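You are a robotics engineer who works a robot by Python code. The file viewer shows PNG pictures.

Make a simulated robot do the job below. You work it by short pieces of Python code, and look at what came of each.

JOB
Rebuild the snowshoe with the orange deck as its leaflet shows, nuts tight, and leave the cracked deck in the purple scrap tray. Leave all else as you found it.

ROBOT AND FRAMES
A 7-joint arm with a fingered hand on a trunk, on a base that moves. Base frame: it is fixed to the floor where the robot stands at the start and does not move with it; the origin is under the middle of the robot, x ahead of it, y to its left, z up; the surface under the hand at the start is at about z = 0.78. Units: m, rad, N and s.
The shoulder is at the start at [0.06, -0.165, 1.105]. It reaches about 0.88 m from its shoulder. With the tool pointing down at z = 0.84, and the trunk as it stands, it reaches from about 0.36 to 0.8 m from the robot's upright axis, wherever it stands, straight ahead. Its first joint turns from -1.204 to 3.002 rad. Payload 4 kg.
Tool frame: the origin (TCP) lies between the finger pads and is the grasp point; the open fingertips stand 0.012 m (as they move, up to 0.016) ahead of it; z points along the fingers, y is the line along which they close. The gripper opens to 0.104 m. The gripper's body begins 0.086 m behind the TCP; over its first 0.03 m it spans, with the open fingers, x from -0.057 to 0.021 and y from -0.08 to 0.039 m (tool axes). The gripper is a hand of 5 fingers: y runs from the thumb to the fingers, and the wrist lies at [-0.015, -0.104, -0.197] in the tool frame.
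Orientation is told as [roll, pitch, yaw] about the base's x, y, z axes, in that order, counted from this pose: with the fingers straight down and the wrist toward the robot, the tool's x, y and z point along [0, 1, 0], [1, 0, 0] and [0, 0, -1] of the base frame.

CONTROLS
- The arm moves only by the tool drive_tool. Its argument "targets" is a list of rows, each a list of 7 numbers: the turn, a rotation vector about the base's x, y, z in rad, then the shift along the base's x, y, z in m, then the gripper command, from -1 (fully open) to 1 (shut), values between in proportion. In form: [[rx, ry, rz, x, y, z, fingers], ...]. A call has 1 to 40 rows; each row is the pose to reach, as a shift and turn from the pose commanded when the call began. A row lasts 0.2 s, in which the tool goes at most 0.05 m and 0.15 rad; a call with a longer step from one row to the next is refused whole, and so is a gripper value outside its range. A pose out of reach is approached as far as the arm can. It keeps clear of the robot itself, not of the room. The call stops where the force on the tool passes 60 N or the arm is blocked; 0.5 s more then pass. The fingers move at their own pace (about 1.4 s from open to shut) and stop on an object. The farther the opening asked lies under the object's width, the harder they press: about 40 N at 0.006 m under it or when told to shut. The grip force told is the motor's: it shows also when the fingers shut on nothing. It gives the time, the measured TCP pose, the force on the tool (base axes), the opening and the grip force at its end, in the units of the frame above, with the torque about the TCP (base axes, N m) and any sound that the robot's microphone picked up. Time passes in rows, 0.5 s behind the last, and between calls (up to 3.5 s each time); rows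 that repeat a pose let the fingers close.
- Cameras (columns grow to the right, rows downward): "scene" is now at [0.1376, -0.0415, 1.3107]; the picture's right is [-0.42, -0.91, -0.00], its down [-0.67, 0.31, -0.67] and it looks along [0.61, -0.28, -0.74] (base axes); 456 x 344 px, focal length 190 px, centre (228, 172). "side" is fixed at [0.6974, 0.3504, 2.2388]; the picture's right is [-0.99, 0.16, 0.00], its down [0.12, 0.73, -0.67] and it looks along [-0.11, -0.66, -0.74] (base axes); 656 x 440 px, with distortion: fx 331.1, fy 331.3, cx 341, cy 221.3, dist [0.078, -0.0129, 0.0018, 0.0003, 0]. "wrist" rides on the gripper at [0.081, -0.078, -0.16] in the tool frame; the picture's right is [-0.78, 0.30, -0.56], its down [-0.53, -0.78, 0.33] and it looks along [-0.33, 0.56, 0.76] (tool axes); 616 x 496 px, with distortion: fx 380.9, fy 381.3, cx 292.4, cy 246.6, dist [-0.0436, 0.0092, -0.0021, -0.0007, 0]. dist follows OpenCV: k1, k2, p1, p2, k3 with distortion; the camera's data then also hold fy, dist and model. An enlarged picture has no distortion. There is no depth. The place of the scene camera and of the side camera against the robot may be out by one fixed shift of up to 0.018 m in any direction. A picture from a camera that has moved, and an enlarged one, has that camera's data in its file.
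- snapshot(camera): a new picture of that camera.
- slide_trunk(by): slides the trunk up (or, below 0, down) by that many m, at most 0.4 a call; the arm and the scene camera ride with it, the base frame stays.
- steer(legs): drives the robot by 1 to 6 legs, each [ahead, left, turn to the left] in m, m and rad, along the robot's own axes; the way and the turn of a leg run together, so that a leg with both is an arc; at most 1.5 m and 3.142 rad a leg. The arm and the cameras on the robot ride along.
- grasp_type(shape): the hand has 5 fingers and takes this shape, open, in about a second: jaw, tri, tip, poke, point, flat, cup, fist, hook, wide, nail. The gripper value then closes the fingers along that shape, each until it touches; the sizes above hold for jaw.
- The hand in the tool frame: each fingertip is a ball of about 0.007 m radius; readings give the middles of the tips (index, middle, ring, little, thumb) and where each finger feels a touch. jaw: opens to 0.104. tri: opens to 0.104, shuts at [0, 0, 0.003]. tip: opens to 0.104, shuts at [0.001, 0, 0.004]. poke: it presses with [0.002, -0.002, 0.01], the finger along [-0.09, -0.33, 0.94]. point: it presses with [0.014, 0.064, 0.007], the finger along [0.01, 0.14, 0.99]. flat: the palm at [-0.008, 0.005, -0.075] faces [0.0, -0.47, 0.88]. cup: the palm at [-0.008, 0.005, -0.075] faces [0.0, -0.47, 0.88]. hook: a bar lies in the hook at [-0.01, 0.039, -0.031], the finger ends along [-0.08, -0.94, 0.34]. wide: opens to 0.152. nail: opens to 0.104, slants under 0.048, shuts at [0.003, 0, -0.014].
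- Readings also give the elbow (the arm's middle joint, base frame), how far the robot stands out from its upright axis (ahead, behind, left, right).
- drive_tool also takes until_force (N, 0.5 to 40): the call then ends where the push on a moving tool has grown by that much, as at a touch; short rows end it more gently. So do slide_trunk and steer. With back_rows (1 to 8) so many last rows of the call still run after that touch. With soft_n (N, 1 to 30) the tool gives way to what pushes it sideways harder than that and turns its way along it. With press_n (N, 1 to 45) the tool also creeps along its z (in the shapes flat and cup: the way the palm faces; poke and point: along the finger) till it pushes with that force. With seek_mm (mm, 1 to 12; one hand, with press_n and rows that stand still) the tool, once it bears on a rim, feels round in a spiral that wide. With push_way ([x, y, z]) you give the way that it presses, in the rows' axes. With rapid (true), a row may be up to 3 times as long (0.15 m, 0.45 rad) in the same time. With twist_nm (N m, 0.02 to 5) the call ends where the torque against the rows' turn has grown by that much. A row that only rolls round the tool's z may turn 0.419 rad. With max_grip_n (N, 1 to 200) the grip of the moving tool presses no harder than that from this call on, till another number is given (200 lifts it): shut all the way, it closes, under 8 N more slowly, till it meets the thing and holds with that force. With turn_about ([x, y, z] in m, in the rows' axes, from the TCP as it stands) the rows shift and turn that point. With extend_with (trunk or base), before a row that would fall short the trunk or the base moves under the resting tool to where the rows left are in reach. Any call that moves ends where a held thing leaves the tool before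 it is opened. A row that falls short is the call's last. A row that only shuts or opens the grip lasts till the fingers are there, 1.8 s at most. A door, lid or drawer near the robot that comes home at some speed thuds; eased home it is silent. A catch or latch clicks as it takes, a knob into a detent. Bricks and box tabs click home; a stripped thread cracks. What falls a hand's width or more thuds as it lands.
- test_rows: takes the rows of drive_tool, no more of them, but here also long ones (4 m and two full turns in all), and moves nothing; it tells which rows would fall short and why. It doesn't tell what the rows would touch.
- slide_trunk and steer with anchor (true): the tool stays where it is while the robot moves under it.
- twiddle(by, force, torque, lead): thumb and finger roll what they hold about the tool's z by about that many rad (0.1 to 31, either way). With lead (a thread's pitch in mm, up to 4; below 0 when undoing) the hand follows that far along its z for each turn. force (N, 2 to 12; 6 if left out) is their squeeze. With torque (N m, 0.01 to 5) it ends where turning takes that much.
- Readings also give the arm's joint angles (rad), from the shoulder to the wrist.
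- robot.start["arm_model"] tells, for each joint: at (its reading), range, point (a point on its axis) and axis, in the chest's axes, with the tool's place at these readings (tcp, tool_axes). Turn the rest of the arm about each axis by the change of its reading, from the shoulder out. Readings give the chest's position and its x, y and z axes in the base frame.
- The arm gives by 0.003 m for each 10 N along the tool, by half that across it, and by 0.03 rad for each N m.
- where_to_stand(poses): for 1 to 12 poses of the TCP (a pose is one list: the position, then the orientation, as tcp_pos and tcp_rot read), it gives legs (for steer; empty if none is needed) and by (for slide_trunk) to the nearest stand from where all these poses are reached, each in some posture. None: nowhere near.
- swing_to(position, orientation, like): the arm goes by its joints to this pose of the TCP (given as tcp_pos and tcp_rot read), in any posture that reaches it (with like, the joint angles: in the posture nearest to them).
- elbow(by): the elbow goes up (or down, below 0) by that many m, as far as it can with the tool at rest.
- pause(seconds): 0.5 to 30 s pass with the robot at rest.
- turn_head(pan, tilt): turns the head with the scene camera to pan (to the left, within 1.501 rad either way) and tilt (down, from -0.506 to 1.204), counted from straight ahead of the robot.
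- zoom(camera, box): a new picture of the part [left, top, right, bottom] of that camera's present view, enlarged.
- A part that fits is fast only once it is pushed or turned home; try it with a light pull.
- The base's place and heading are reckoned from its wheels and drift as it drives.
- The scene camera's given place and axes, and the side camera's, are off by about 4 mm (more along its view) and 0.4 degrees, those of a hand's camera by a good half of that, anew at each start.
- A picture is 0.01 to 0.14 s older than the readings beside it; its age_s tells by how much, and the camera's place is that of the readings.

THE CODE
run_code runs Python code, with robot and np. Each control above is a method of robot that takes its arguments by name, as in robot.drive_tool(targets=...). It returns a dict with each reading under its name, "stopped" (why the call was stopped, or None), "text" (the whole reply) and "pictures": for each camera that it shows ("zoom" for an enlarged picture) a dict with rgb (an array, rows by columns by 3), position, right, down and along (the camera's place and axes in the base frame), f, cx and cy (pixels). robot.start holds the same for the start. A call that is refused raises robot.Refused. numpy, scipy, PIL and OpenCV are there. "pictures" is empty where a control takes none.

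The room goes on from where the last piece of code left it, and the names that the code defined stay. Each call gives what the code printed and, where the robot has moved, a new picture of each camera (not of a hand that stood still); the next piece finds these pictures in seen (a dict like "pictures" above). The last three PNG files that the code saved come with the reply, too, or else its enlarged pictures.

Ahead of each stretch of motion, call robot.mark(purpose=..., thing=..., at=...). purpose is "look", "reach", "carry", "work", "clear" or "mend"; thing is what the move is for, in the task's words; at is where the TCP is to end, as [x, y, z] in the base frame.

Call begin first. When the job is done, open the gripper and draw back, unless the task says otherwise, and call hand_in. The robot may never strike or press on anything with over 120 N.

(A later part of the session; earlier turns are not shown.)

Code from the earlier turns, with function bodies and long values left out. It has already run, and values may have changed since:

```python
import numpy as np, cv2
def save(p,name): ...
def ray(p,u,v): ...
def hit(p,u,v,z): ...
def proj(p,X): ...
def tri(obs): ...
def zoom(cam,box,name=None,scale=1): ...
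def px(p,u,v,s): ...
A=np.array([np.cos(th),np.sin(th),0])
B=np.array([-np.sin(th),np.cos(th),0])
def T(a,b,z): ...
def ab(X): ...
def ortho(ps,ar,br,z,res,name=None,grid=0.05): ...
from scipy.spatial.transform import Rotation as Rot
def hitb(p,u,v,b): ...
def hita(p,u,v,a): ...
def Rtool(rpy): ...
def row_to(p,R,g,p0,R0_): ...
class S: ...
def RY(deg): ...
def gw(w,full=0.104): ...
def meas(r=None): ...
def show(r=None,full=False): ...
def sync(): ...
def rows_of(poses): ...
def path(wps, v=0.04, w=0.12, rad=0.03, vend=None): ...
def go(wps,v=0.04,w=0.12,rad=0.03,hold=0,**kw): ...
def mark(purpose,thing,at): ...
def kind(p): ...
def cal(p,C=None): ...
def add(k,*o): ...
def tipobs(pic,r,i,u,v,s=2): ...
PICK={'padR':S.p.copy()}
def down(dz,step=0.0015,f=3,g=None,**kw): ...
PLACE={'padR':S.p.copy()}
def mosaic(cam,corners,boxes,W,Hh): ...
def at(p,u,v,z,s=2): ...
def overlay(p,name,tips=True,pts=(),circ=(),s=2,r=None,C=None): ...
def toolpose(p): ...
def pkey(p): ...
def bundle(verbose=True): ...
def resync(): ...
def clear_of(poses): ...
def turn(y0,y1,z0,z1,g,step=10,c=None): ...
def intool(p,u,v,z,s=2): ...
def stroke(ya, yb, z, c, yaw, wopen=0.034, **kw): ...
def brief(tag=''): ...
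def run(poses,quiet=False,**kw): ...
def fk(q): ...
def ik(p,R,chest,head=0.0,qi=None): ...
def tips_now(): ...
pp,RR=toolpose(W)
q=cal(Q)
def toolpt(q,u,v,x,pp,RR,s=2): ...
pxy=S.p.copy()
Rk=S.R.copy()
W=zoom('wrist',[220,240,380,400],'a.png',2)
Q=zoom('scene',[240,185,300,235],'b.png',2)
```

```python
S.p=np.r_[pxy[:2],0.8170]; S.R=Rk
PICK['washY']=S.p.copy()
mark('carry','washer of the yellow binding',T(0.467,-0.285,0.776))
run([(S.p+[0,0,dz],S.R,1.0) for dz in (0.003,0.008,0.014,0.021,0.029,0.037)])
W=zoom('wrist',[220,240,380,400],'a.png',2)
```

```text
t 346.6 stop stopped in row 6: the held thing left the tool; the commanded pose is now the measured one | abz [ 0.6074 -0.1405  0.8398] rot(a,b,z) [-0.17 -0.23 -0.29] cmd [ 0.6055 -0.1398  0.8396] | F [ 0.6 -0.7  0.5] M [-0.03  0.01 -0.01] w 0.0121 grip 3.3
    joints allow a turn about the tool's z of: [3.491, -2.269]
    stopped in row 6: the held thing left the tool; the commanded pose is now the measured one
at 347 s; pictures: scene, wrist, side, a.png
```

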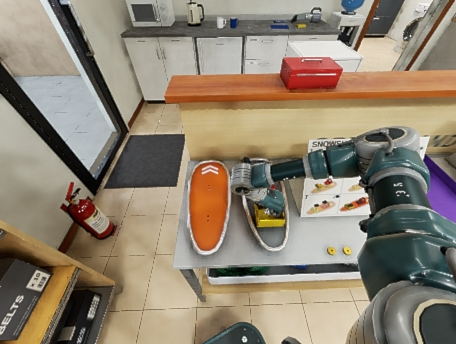

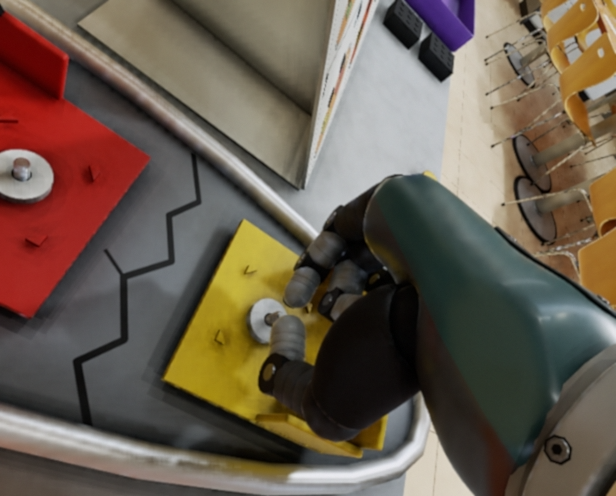

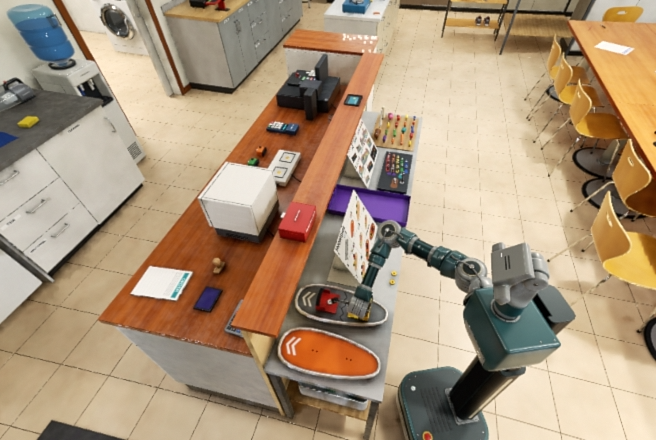

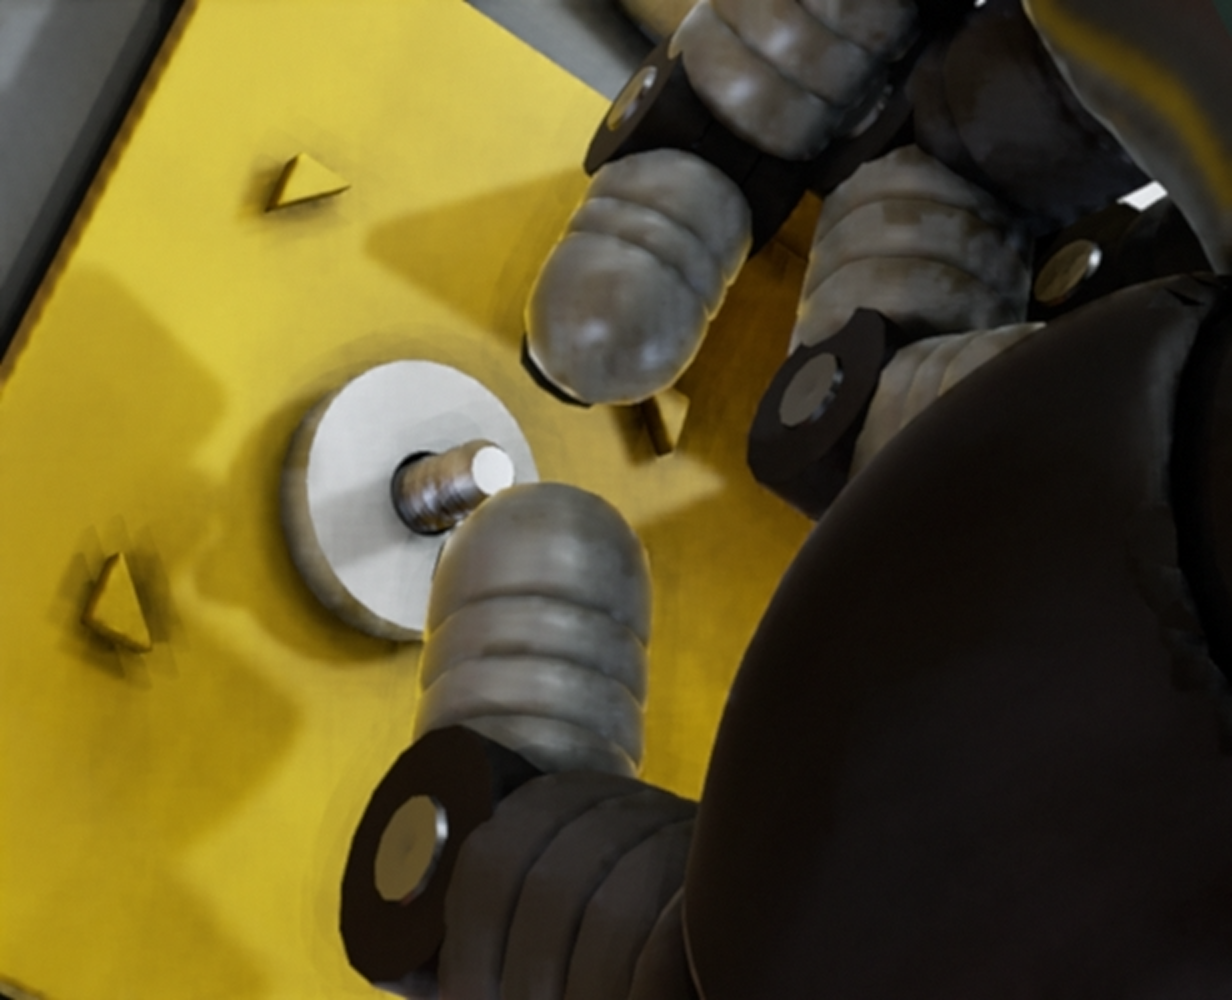

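```python
resync(); print(ab(S.p), intool(zoom('wrist',[220,240,380,400]),492,467,0.8385))
mark('mend','washer on the yellow binding',T(0.606,-0.141,0.816))
go([(S.p+T(-0.0003,0,0.0),None,gw(0.033))],hold=2,quiet=True)
go([(np.r_[S.p[:2],0.8185],None,None)],v=0.008,until_force=3)
pxy=S.p.copy(); Rk=S.R.copy()
run([(S.p,S.R,S.g)]*8,press_n=3); 
print(S.r['fingertips'])
W=zoom('wrist',[220,240,380,400],'a.png',2); print(ab(toolpose(W)[0]))
```

```text
[ 0.60661948 -0.14029248  0.83960876] (array([0.0018, 0.0004, 0.0009]), array([ 0.6077, -0.1405,  0.8385]), array([ 0.6059, -0.1401,  0.8394]))
t 349.9 stop None | abz [ 0.605  -0.14    0.8192] rot(a,b,z) [-0.17 -0.23 -0.29] cmd [ 0.6063 -0.1403  0.8185] | F [ 0.5 -0.2 -0.6] M [ 0.   -0.01  0.02] w 0.0321 grip 0.0
    joints allow a turn about the tool's z of: [3.491, -1.396]
t 352.1 stop None | abz [ 0.6049 -0.1399  0.8174] rot(a,b,z) [-0.34 -0.06 -0.29] cmd [ 0.6049 -0.1399  0.8174] | F [2.7 1.4 3.1] M [-0.06  0.07 -0.03] w 0.0329 grip 0.0
    mean force: [1.28, -0.53, 2.16]
    touch: [[0.0048, 0.0202, -0.007], -, -, [-0.0523, 0.0173, -0.0469], [-0.0107, -0.0448, -0.0358]]
    joints allow a turn about the tool's z of: [3.491, -1.396]
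[[0.0021, 0.0245, -0.0137], [-0.0089, -0.0033, -0.0472], [-0.0241, -0.0069, -0.055], [-0.0357, -0.0082, -0.0618], [0.0013, -0.0242, -0.0149]]
[ 0.60504541 -0.13815647  0.81655661]
at 352 s; pictures: scene, wrist, side, a.png
```

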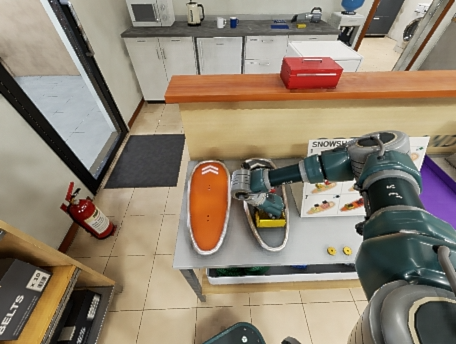

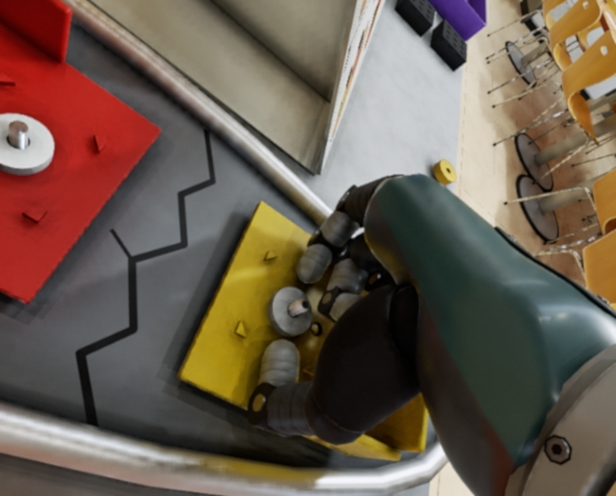

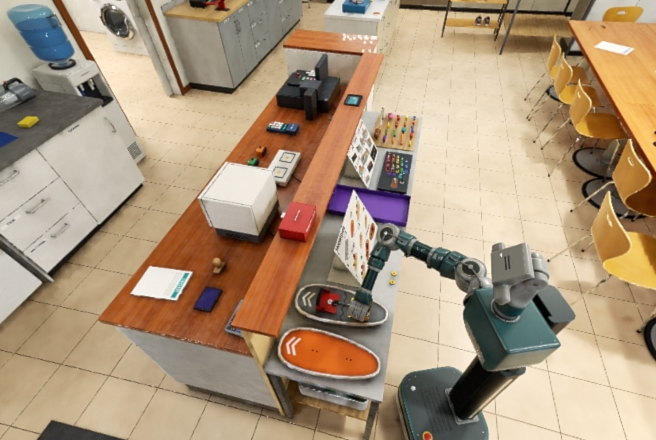

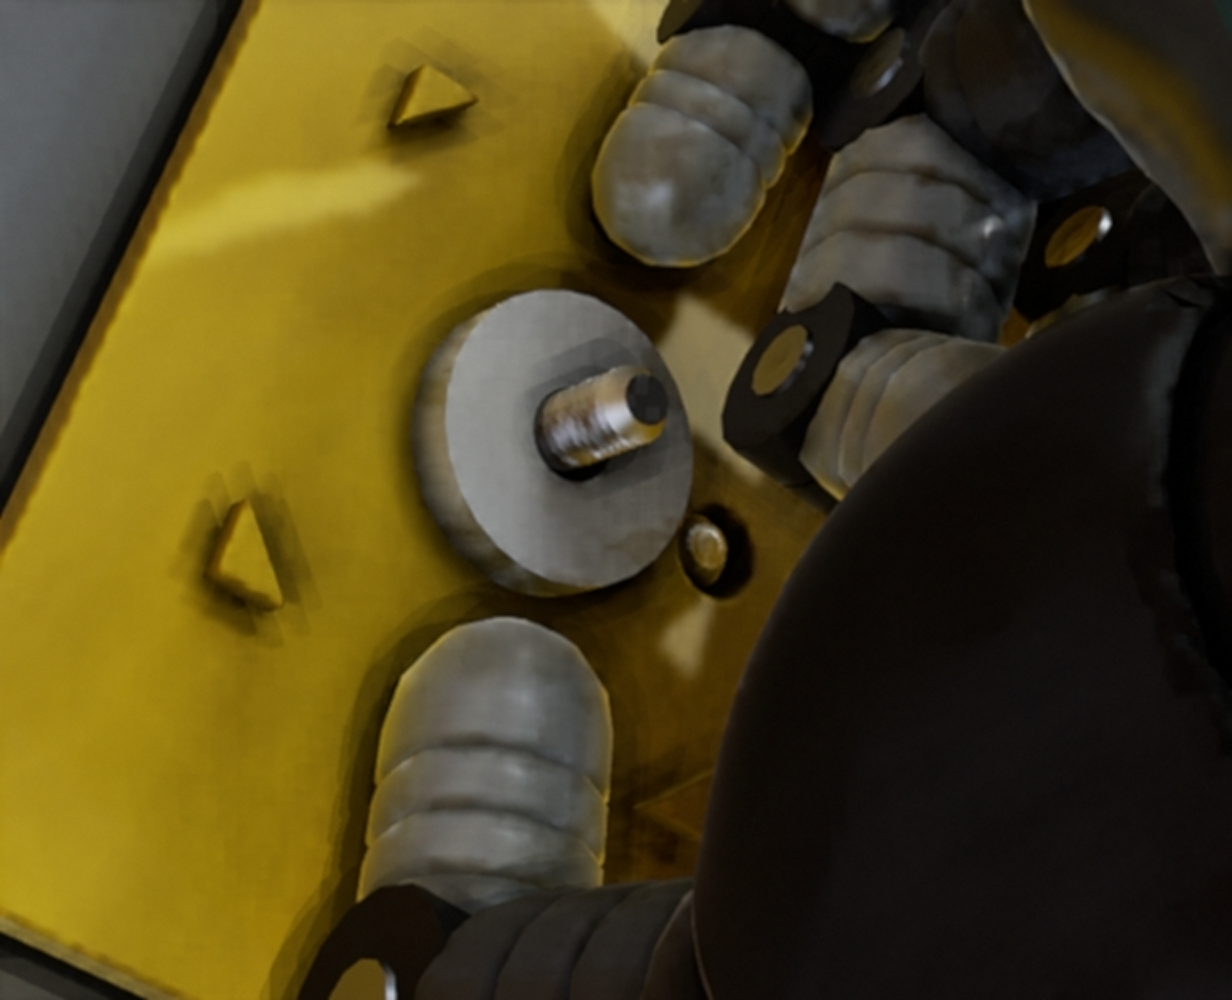

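```python
def Rab(ra,rb,yaw=-90): return Rot.from_rotvec(np.radians(ra)*A+np.radians(rb)*B).as_matrix()@RY(yaw)
S.p=np.r_[pxy[:2],0.8162]; S.R=Rk
TIPC=np.array([0.0022,0,-0.0143])
ctr=S.p+S.R@TIPC+T(0.0005,-0.0008,0.0012)
Rn=Rot.from_rotvec(np.radians(-1.2)*A+np.radians(5)*B).as_matrix()@S.R
run([((S.p+ctr-Rn@TIPC)/2,Rot.from_rotvec(np.radians(2.5)*B).as_matrix()@S.R,S.g),(ctr-Rn@TIPC,Rn,S.g)],quiet=True)
pxy=S.p.copy(); Rk=S.R.copy()
run([(S.p,S.R,S.g)]*6,press_n=4)
print(S.r['fingertips'])
run([(S.p,S.R,1.0)]*3,press_n=4,max_grip_n=8)
print(S.r['fingertips'])
W=zoom('wrist',[220,240,380,400],'a.png',2); print(ab(toolpose(W)[0]))
```

```text
t 354.4 stop None | abz [ 0.6056 -0.1408  0.8164] rot(a,b,z) [-1.25  4.53 -0.28] cmd [ 0.6056 -0.1408  0.8164] | F [-0.3  0.4  4.1] M [ 0.02 -0.02  0.01] w 0.0337 grip 0.0
    mean force: [0.08, 0.19, 3.03]
    touch: [[0.006, 0.0206, -0.0062], -, -, -, [0.0027, -0.0253, -0.0083]]
    joints allow a turn about the tool's z of: [3.491, -2.269]
[[0.0018, 0.024, -0.0139], [-0.0089, -0.0033, -0.0472], [-0.0241, -0.0069, -0.055], [-0.0357, -0.0082, -0.0618], [0.0013, -0.0242, -0.0149]]
t 355.5 stop None | abz [ 0.6034 -0.1416  0.8157] rot(a,b,z) [-1.31  4.53 -0.34] cmd [ 0.6034 -0.1416  0.8157] | F [ 0.  -0.5  3.8] M [ 0.01 -0.02  0.01] w 0.0194 grip 4.7
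    mean force: [-0.22, -0.26, 4.44]
    touch: [[0.0041, 0.0106, -0.0092], -, -, -, [0.0031, -0.0155, -0.0101]]
    joints allow a turn about the tool's z of: [3.665, -2.269]
[[0.0028, 0.0149, -0.0144], [-0.0089, -0.0033, -0.0472], [-0.0241, -0.0069, -0.055], [-0.0357, -0.0082, -0.0618], [0.002, -0.0191, -0.0148]]
[ 0.60357352 -0.14077415  0.81727203]
at 356 s; pictures: scene, wrist, side, a.png
```

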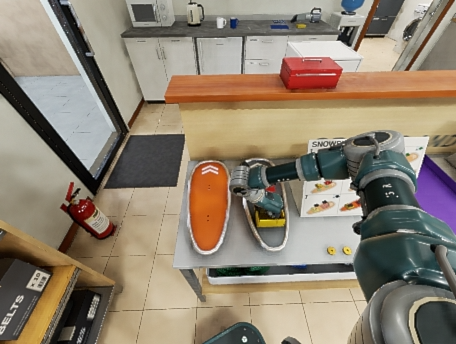

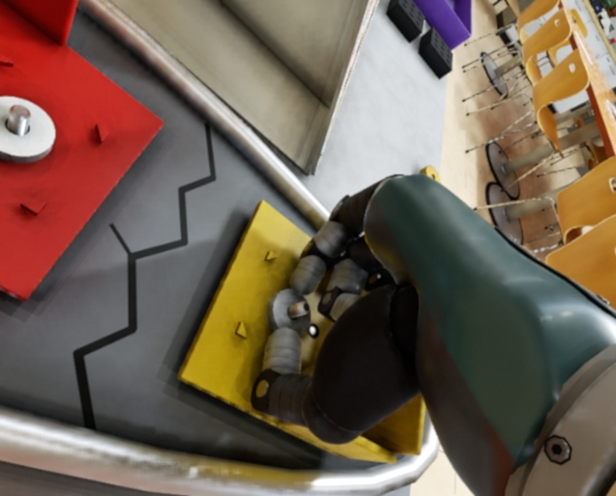

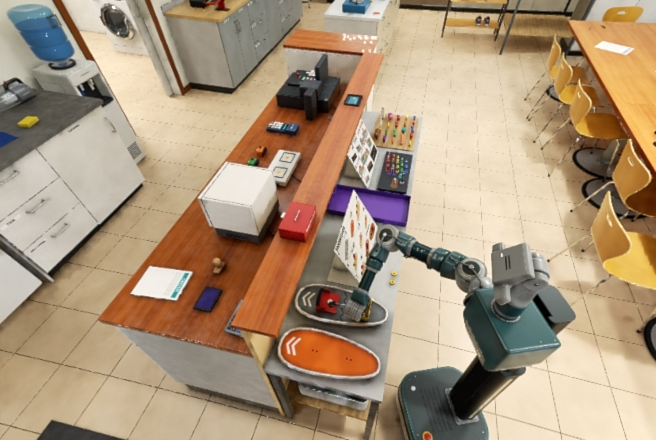

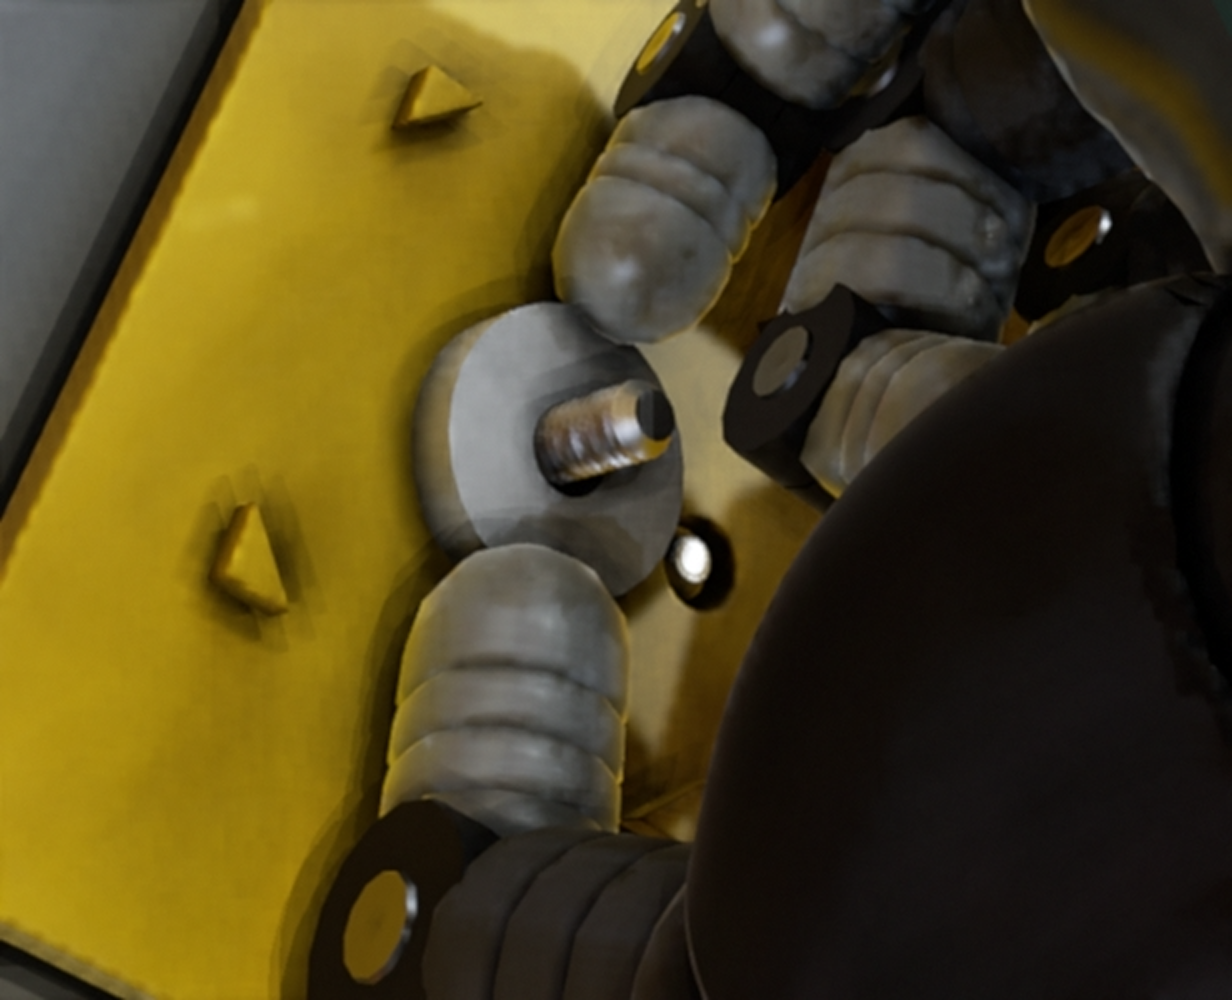

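```python
S.p=np.r_[pxy[:2],0.8155]; S.R=Rk
mark('carry','washer of the yellow binding',T(0.467,-0.285,0.776))
run([(S.p+[0,0,dz],S.R,1.0) for dz in (0.0,0.001,0.0025,0.004,0.006,0.008)])
print(S.r['fingertips'])
W=zoom('wrist',[220,240,380,400],'a.png',2); print(ab(toolpose(W)[0]))
```

```text
t 357.2 stop None | abz [ 0.6051 -0.1411  0.8226] rot(a,b,z) [-1.31  4.59 -0.34] cmd [ 0.6056 -0.1414  0.8235] | F [-1.  -1.2 -0.7] M [-0.05 -0.04  0.  ] w 0.0169 grip 7.7
    touch: [[0.0021, 0.011, -0.0086], -, -, -, [0.0044, -0.012, -0.0088]]
    joints allow a turn about the tool's z of: [3.665, -2.269]
[[0.0028, 0.0149, -0.0144], [-0.0083, -0.002, -0.0591], [-0.0254, -0.005, -0.0648], [-0.0365, -0.0061, -0.07], [0.0027, -0.0166, -0.0154]]
[ 0.60373471 -0.14020925  0.82168247]
at 357 s; pictures: scene, wrist, side, a.png
```

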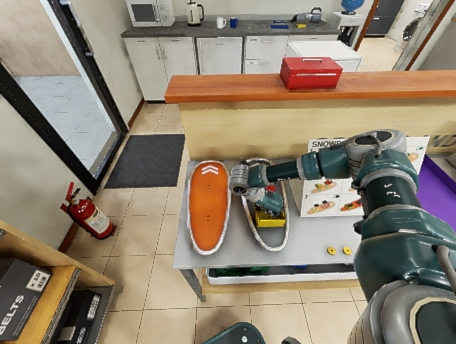

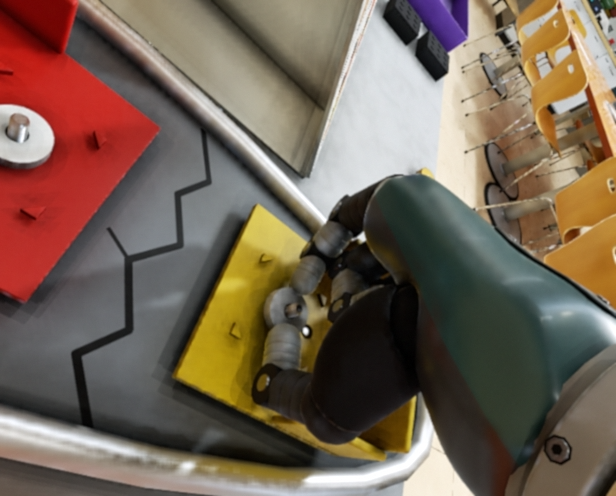

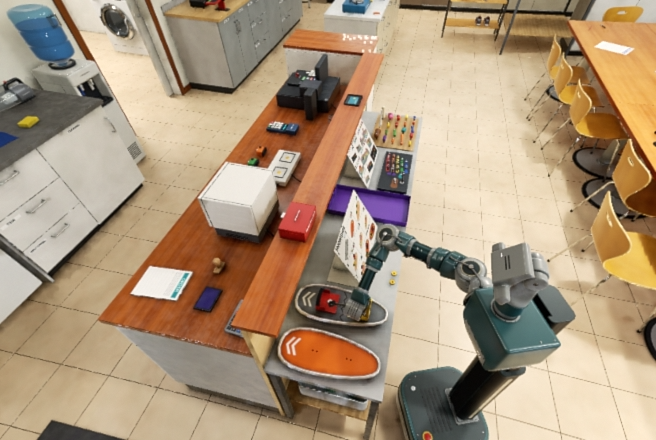

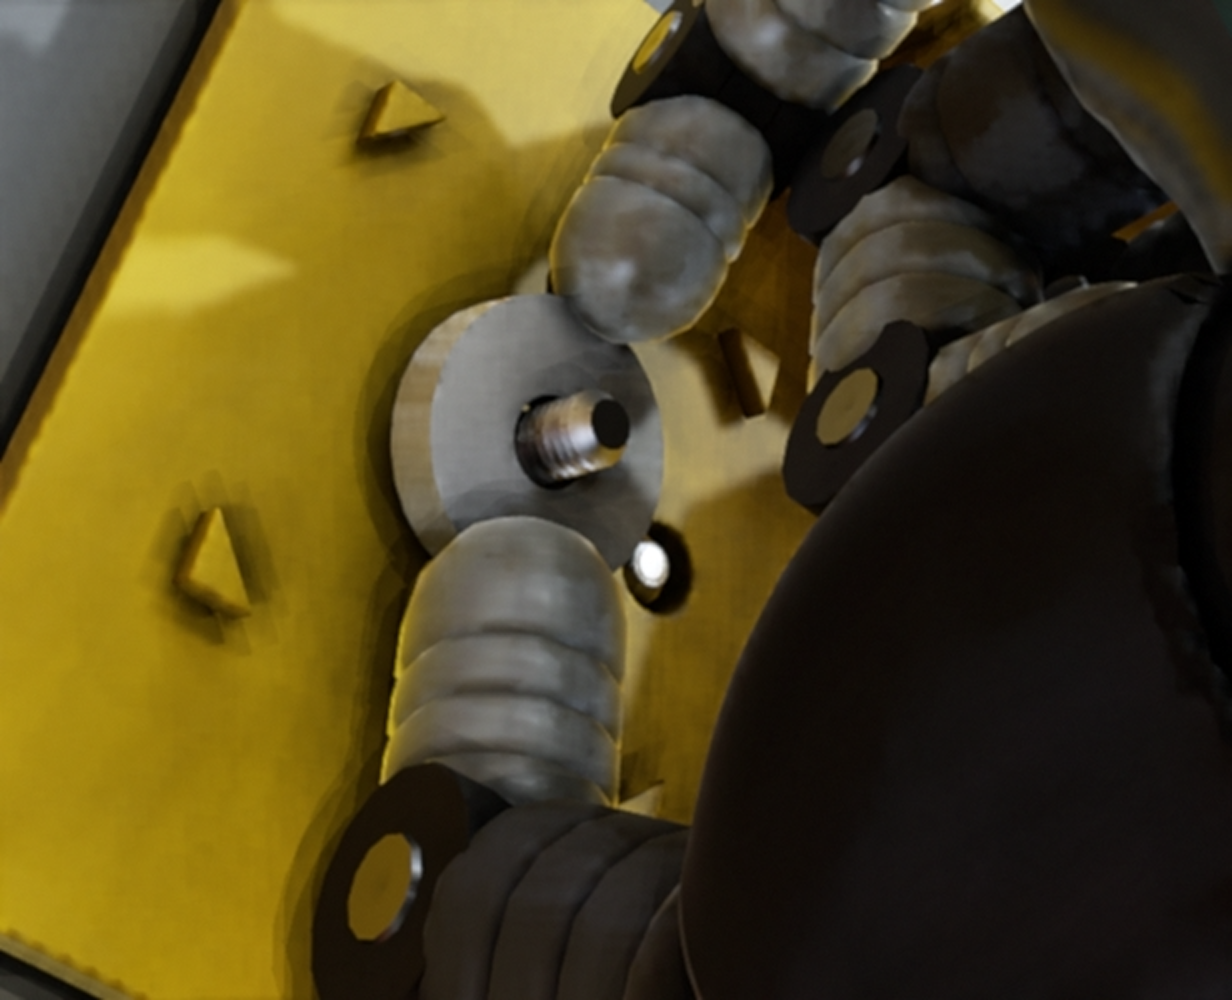

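```python
run([(S.p+[0,0,dz],S.R,1.0) for dz in (0.002,0.004,0.006,0.008,0.010,0.012,0.015,0.02,0.027,0.035)])
print(S.r['fingertips'])
W=zoom('wrist',[220,240,380,400],'a.png',2); print(ab(toolpose(W)[0]))
```

```text
t 359.7 stop None | abz [ 0.6039 -0.1408  0.8558] rot(a,b,z) [-1.25  4.59 -0.34] cmd [ 0.6056 -0.1414  0.8585] | F [-0.3 -0.1 -0.7] M [-0.02  0.04  0.01] w 0.0166 grip 7.9
    touch: [[0.0022, 0.0109, -0.0073], -, -, -, [0.0056, -0.0115, -0.0083]]
    joints allow a turn about the tool's z of: [3.665, -2.269]
[[0.0028, 0.0149, -0.0144], [-0.0083, -0.002, -0.0591], [-0.0254, -0.005, -0.0648], [-0.0365, -0.0061, -0.07], [0.0027, -0.0166, -0.0154]]
[ 0.60374292 -0.1405066   0.85660096]
at 360 s; pictures: scene, wrist, side, a.png
```

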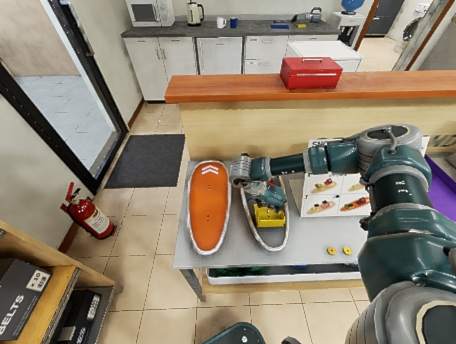

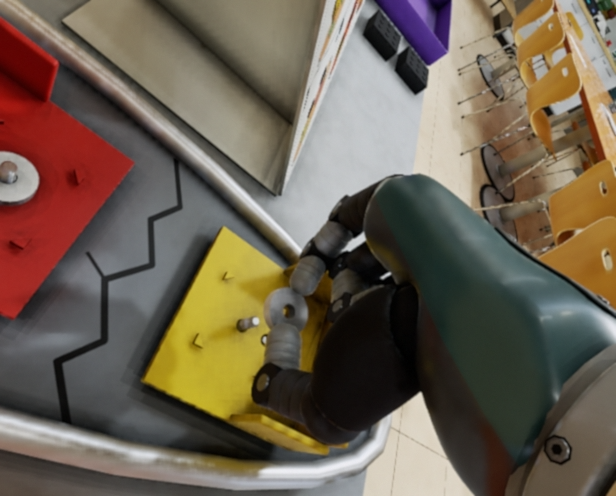

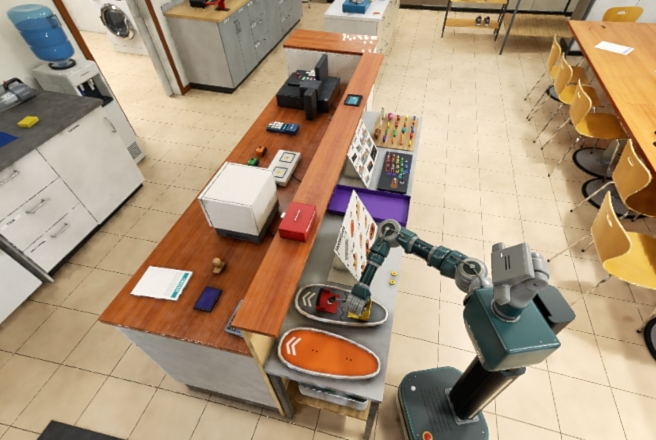

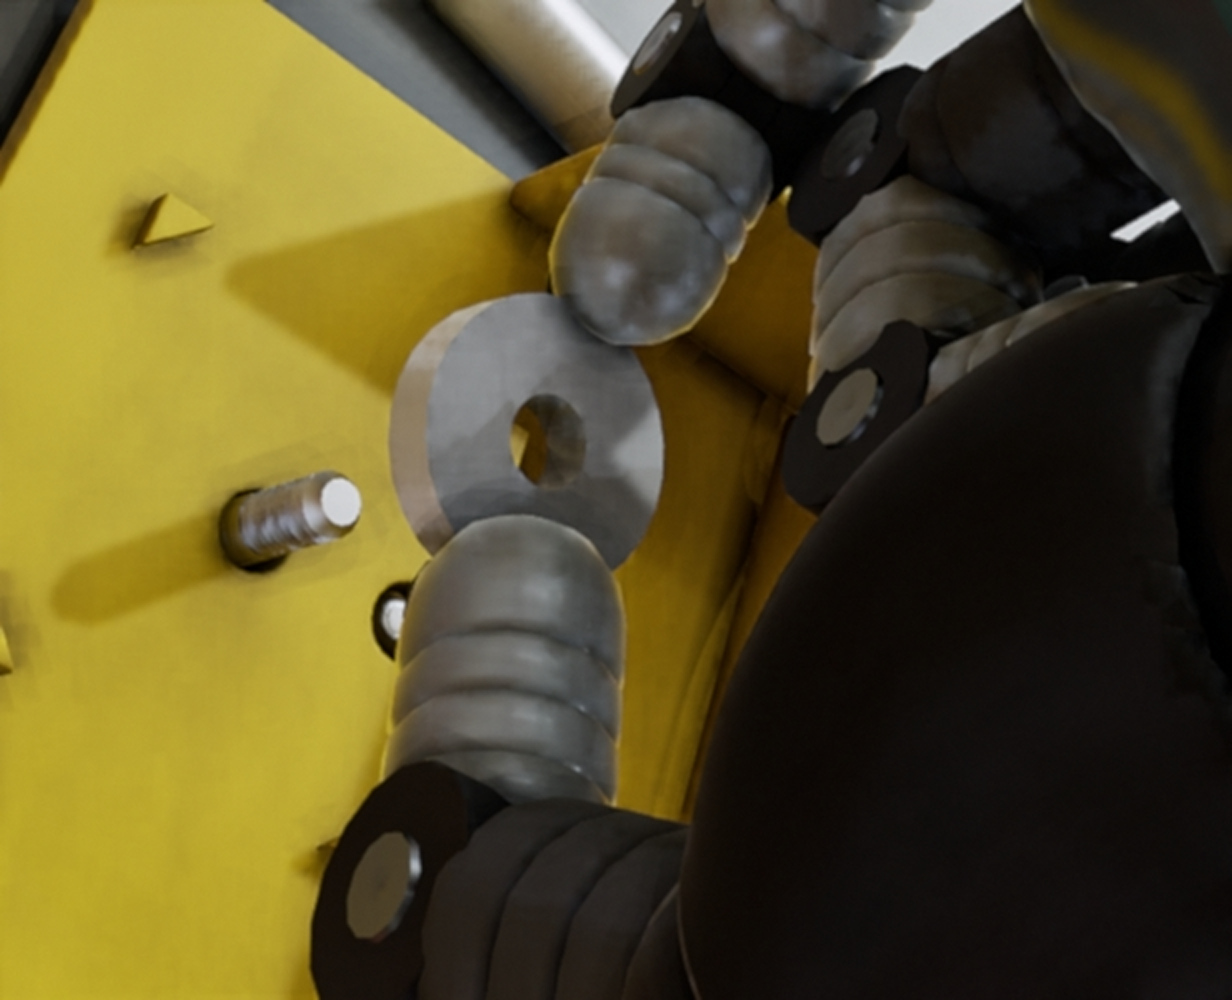

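```python
RW=S.R.copy()
wps=[(S.p+[0,0,0.025],None,None,0.02),(T(0.52,-0.25,0.88),None,None,0.03),(T(0.500,-0.277,0.83),None,None,0.03),(T(0.500,-0.277,0.784),None,None,0.015)]
t=robot.test_rows(targets=rows_of(path(wps,rad=0.03)))['text']; print(t)
assert t.startswith('every')
go(wps,rad=0.03)
down(0.012,f=2.5)
mark('clear','washer of the yellow binding',S.p+[0,0,0.04])
run([(S.p+[0,0,0.0003],S.R,gw(w)) for w in (0.022,0.026,0.030,0.033)],quiet=True)
Ww1=zoom('wrist',[220,240,380,400],'a.png',1.5)
```

```text
every row is in reach
fingertips at the last pose, as now bent (base frame): [[0.351, -0.463, 0.797], [0.351, -0.443, 0.842], [0.338, -0.434, 0.85], [0.327, -0.428, 0.855], [0.364, -0.433, 0.797]]
t 362.4 stop None | abz [ 0.4962 -0.2766  0.7834] rot(a,b,z) [-1.48  4.81 -0.24] cmd [ 0.5   -0.277  0.784] | F [-0.7 -0.2  0.3] M [-0.03 -0.    0.01] w 0.0166 grip 8.1
    touch: [[0.0014, 0.0112, -0.0086], -, -, -, [0.0054, -0.0118, -0.0077]]
    joints allow a turn about the tool's z of: [6.283, -0.873]
t 364.5 stop stopped in row 8: the force on the tool changed by as much as was asked; the commanded pose now lies on the row's line, as far along as the tool got | abz [ 0.4985 -0.2763  0.7746] rot(a,b,z) [-1.48  4.81 -0.24] cmd [ 0.5    -0.277   0.7746] | F [ 0.2 -1.1  2.1] M [0.03 0.04 0.03] w 0.0172 grip 5.3
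    touch: [[0.0018, 0.0111, -0.008], -, -, -, [0.0028, -0.0111, -0.0088]]
    joints allow a turn about the tool's z of: [6.283, -0.873]
    stopped in row 8: the force on the tool changed by as much as was asked; the commanded pose now lies on the row's line, as far along as the tool got
at 366 s; pictures: scene, wrist, side, a.png
```

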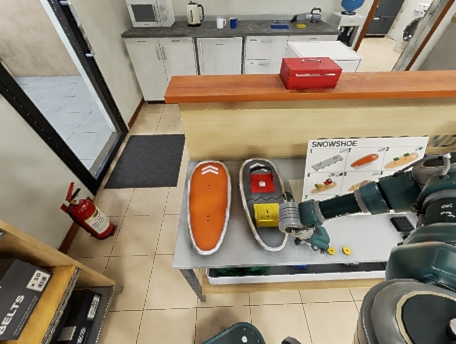

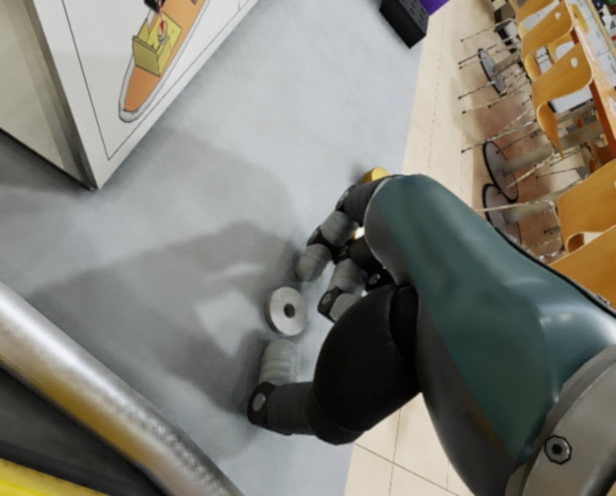

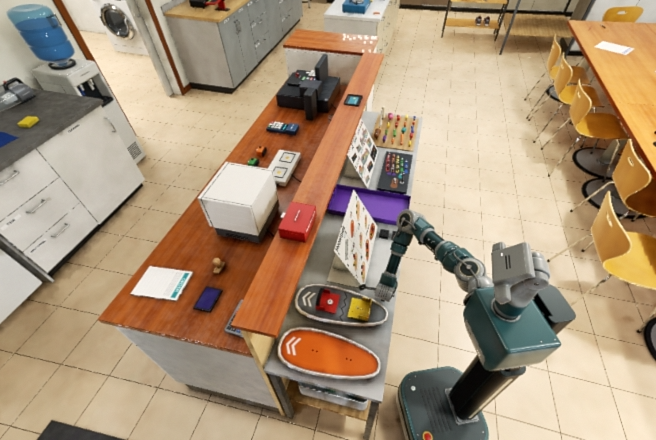

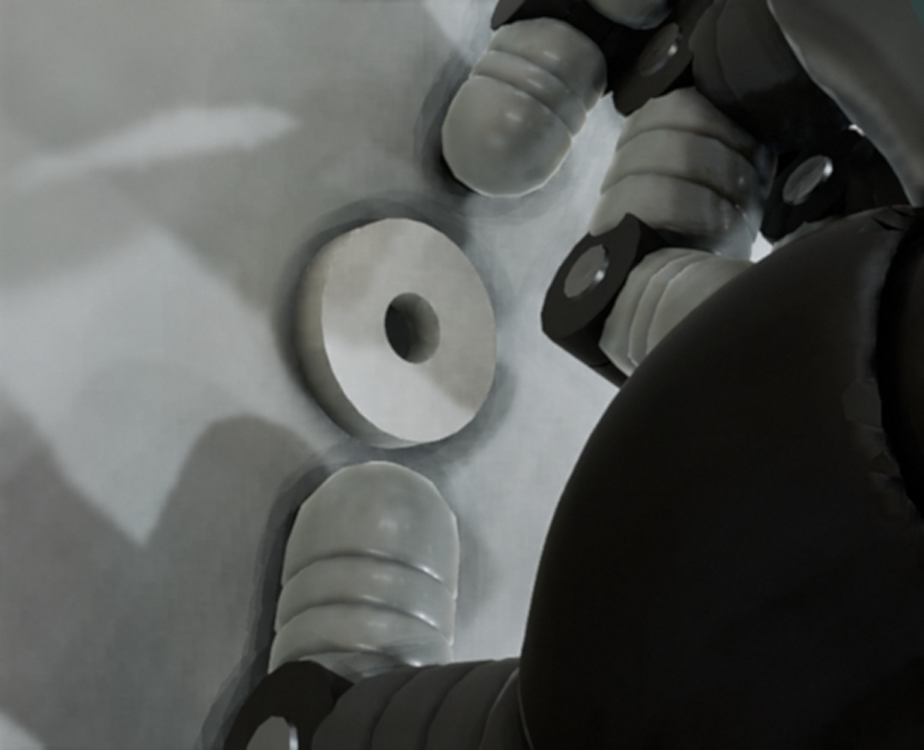

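```python
PLACE['wash1']=T(*at(Ww1,411,328,0.7862,1.5)); print(ab(PLACE['wash1']),ab(toolpose(Ww1)[0]))
S.p=S.p+T(-0.0018,0.0005,-0.0005); S.R=meas()[1]
RWR=Rab(-1.3,-5,-88.5)
mark('reach','washer on the red binding',T(0.736,-0.141,0.817))
go([(S.p+[0,0,0.06],None,None,0.025),(T(0.56,-0.21,0.885),None,None),(T(0.732,-0.141,0.885),RWR,None),(T(0.7375,-0.141,0.8565)-RWR@TIPC,None,None,0.015)],rad=0.035)
```

```text
[ 0.50382447 -0.27443733  0.7862    ] [ 0.49852448 -0.2758541   0.77483641]
t 369.5 stop None | abz [ 0.736  -0.1425  0.8403] rot(a,b,z) [-1.49 -5.    1.33] cmd [ 0.7366 -0.1414  0.8421] | F [ 0.   0.8 -0.1] M [ 0.02 -0.01  0.  ] w 0.0327 grip 0.1
    joints allow a turn about the tool's z of: [3.665, -2.269]
at 369 s; pictures: scene, wrist, side
```

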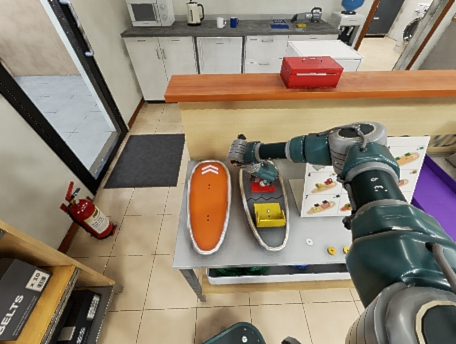

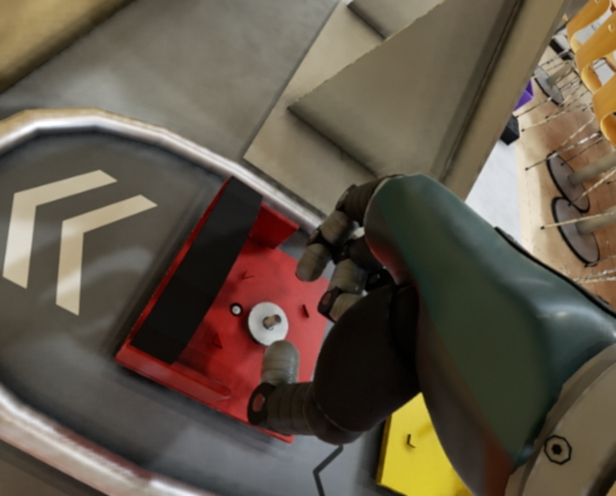

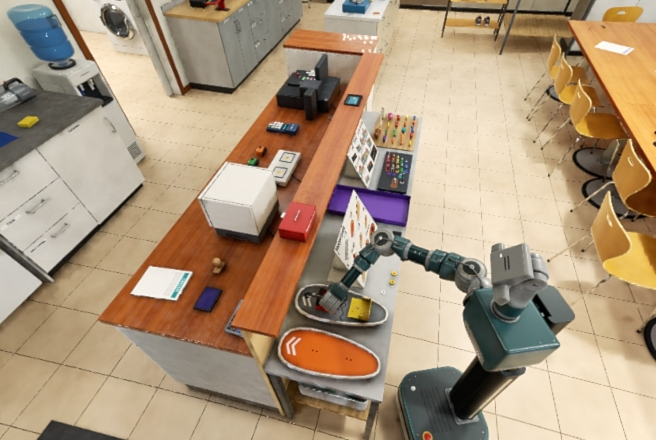

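```python
W=zoom('wrist',[160,220,360,400],'a.png',2); print(ab(toolpose(W)[0])); print(np.round(tips_now(),4))
```

```text
[ 0.73609113 -0.14094335  0.84172277]
[[ 0.7378 -0.165   0.856 ]
 [ 0.7237 -0.1363  0.889 ]
 [ 0.7063 -0.1338  0.895 ]
 [ 0.6952 -0.133   0.901 ]
 [ 0.7375 -0.1175  0.857 ]]
at 369 s; pictures: scene, wrist, side, a.png
```

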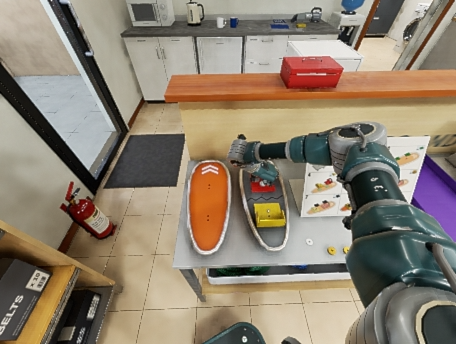

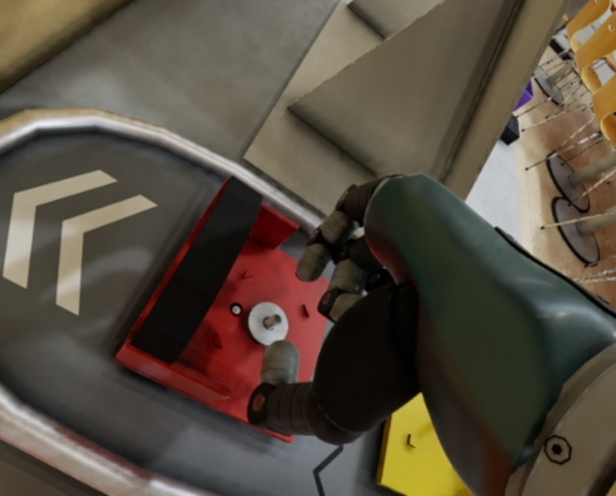

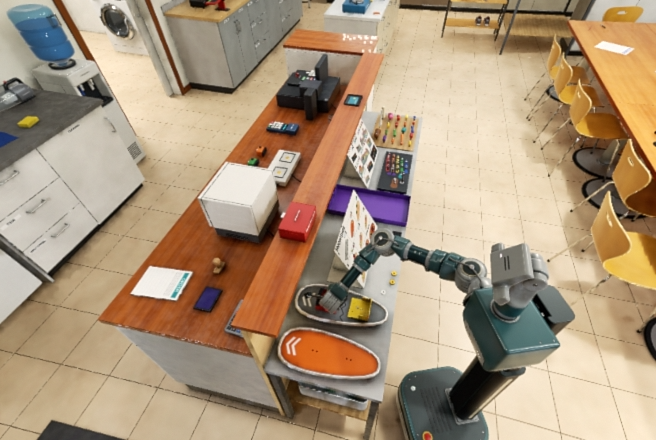

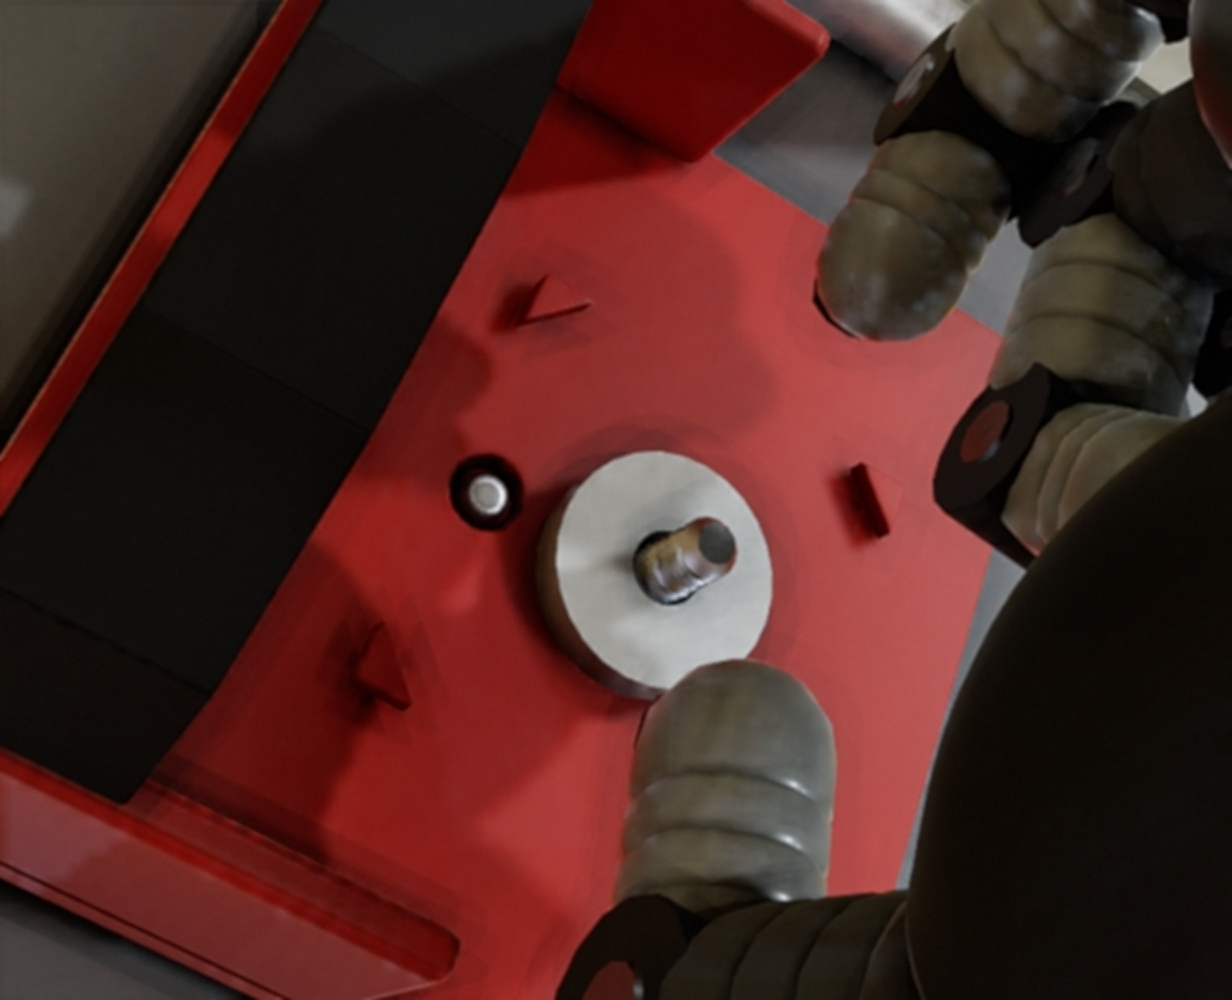

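```python
w=at(W,665,570,0.8287); print(w,at(W,716,543,0.8385))
tc=tips_now(); tc=(tc[0]+tc[4])/2
dxy=T(w[0]-tc[0],w[1]-tc[1],0); print(ab(dxy))
go([(np.r_[(S.p+dxy)[:2],0.8190],None,None)],v=0.012,until_force=3)
pxy=S.p.copy(); Rk=S.R.copy()
run([(S.p,S.R,S.g)]*8,press_n=4)
tt=S.r.get('touch'); 
if tt and tt[0] and tt[4] and tt[4][2]>-0.015 and tt[0][2]>-0.015:
    run([(S.p,S.R,1.0)]*5,press_n=4,max_grip_n=8)
    print(S.r['fingertips'])
W=zoom('wrist',[220,240,380,400],'a.png',2); print(ab(toolpose(W)[0]))
```

```text
[ 0.73797563 -0.13997121  0.8287    ] [ 0.73769426 -0.14028996  0.8385    ]
[0.00031577 0.00130491 0.        ]
t 370.9 stop None | abz [ 0.7371 -0.1405  0.821 ] rot(a,b,z) [-1.43 -5.06  1.44] cmd [ 0.7369 -0.1401  0.819 ] | F [-0.3 -0.4 -0.2] M [ 0.01 -0.05  0.01] w 0.0327 grip 0.1
    joints allow a turn about the tool's z of: [3.665, -2.269]
t 372.9 stop None | abz [ 0.7373 -0.1413  0.8164] rot(a,b,z) [-1.37 -5.06  1.38] cmd [ 0.7373 -0.1413  0.8164] | F [-1.4  0.3  4.4] M [ 0.1   0.03 -0.02] w 0.0337 grip 0.0
    mean force: [-0.22, 0.5, 2.53]
    touch: [-, -, -, -, [-0.0028, -0.0269, -0.0075]]
    joints allow a turn about the tool's z of: [3.665, -2.269]
[ 0.73646417 -0.14026103  0.81542713]
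at 373 s; pictures: scene, wrist, side, a.png
```

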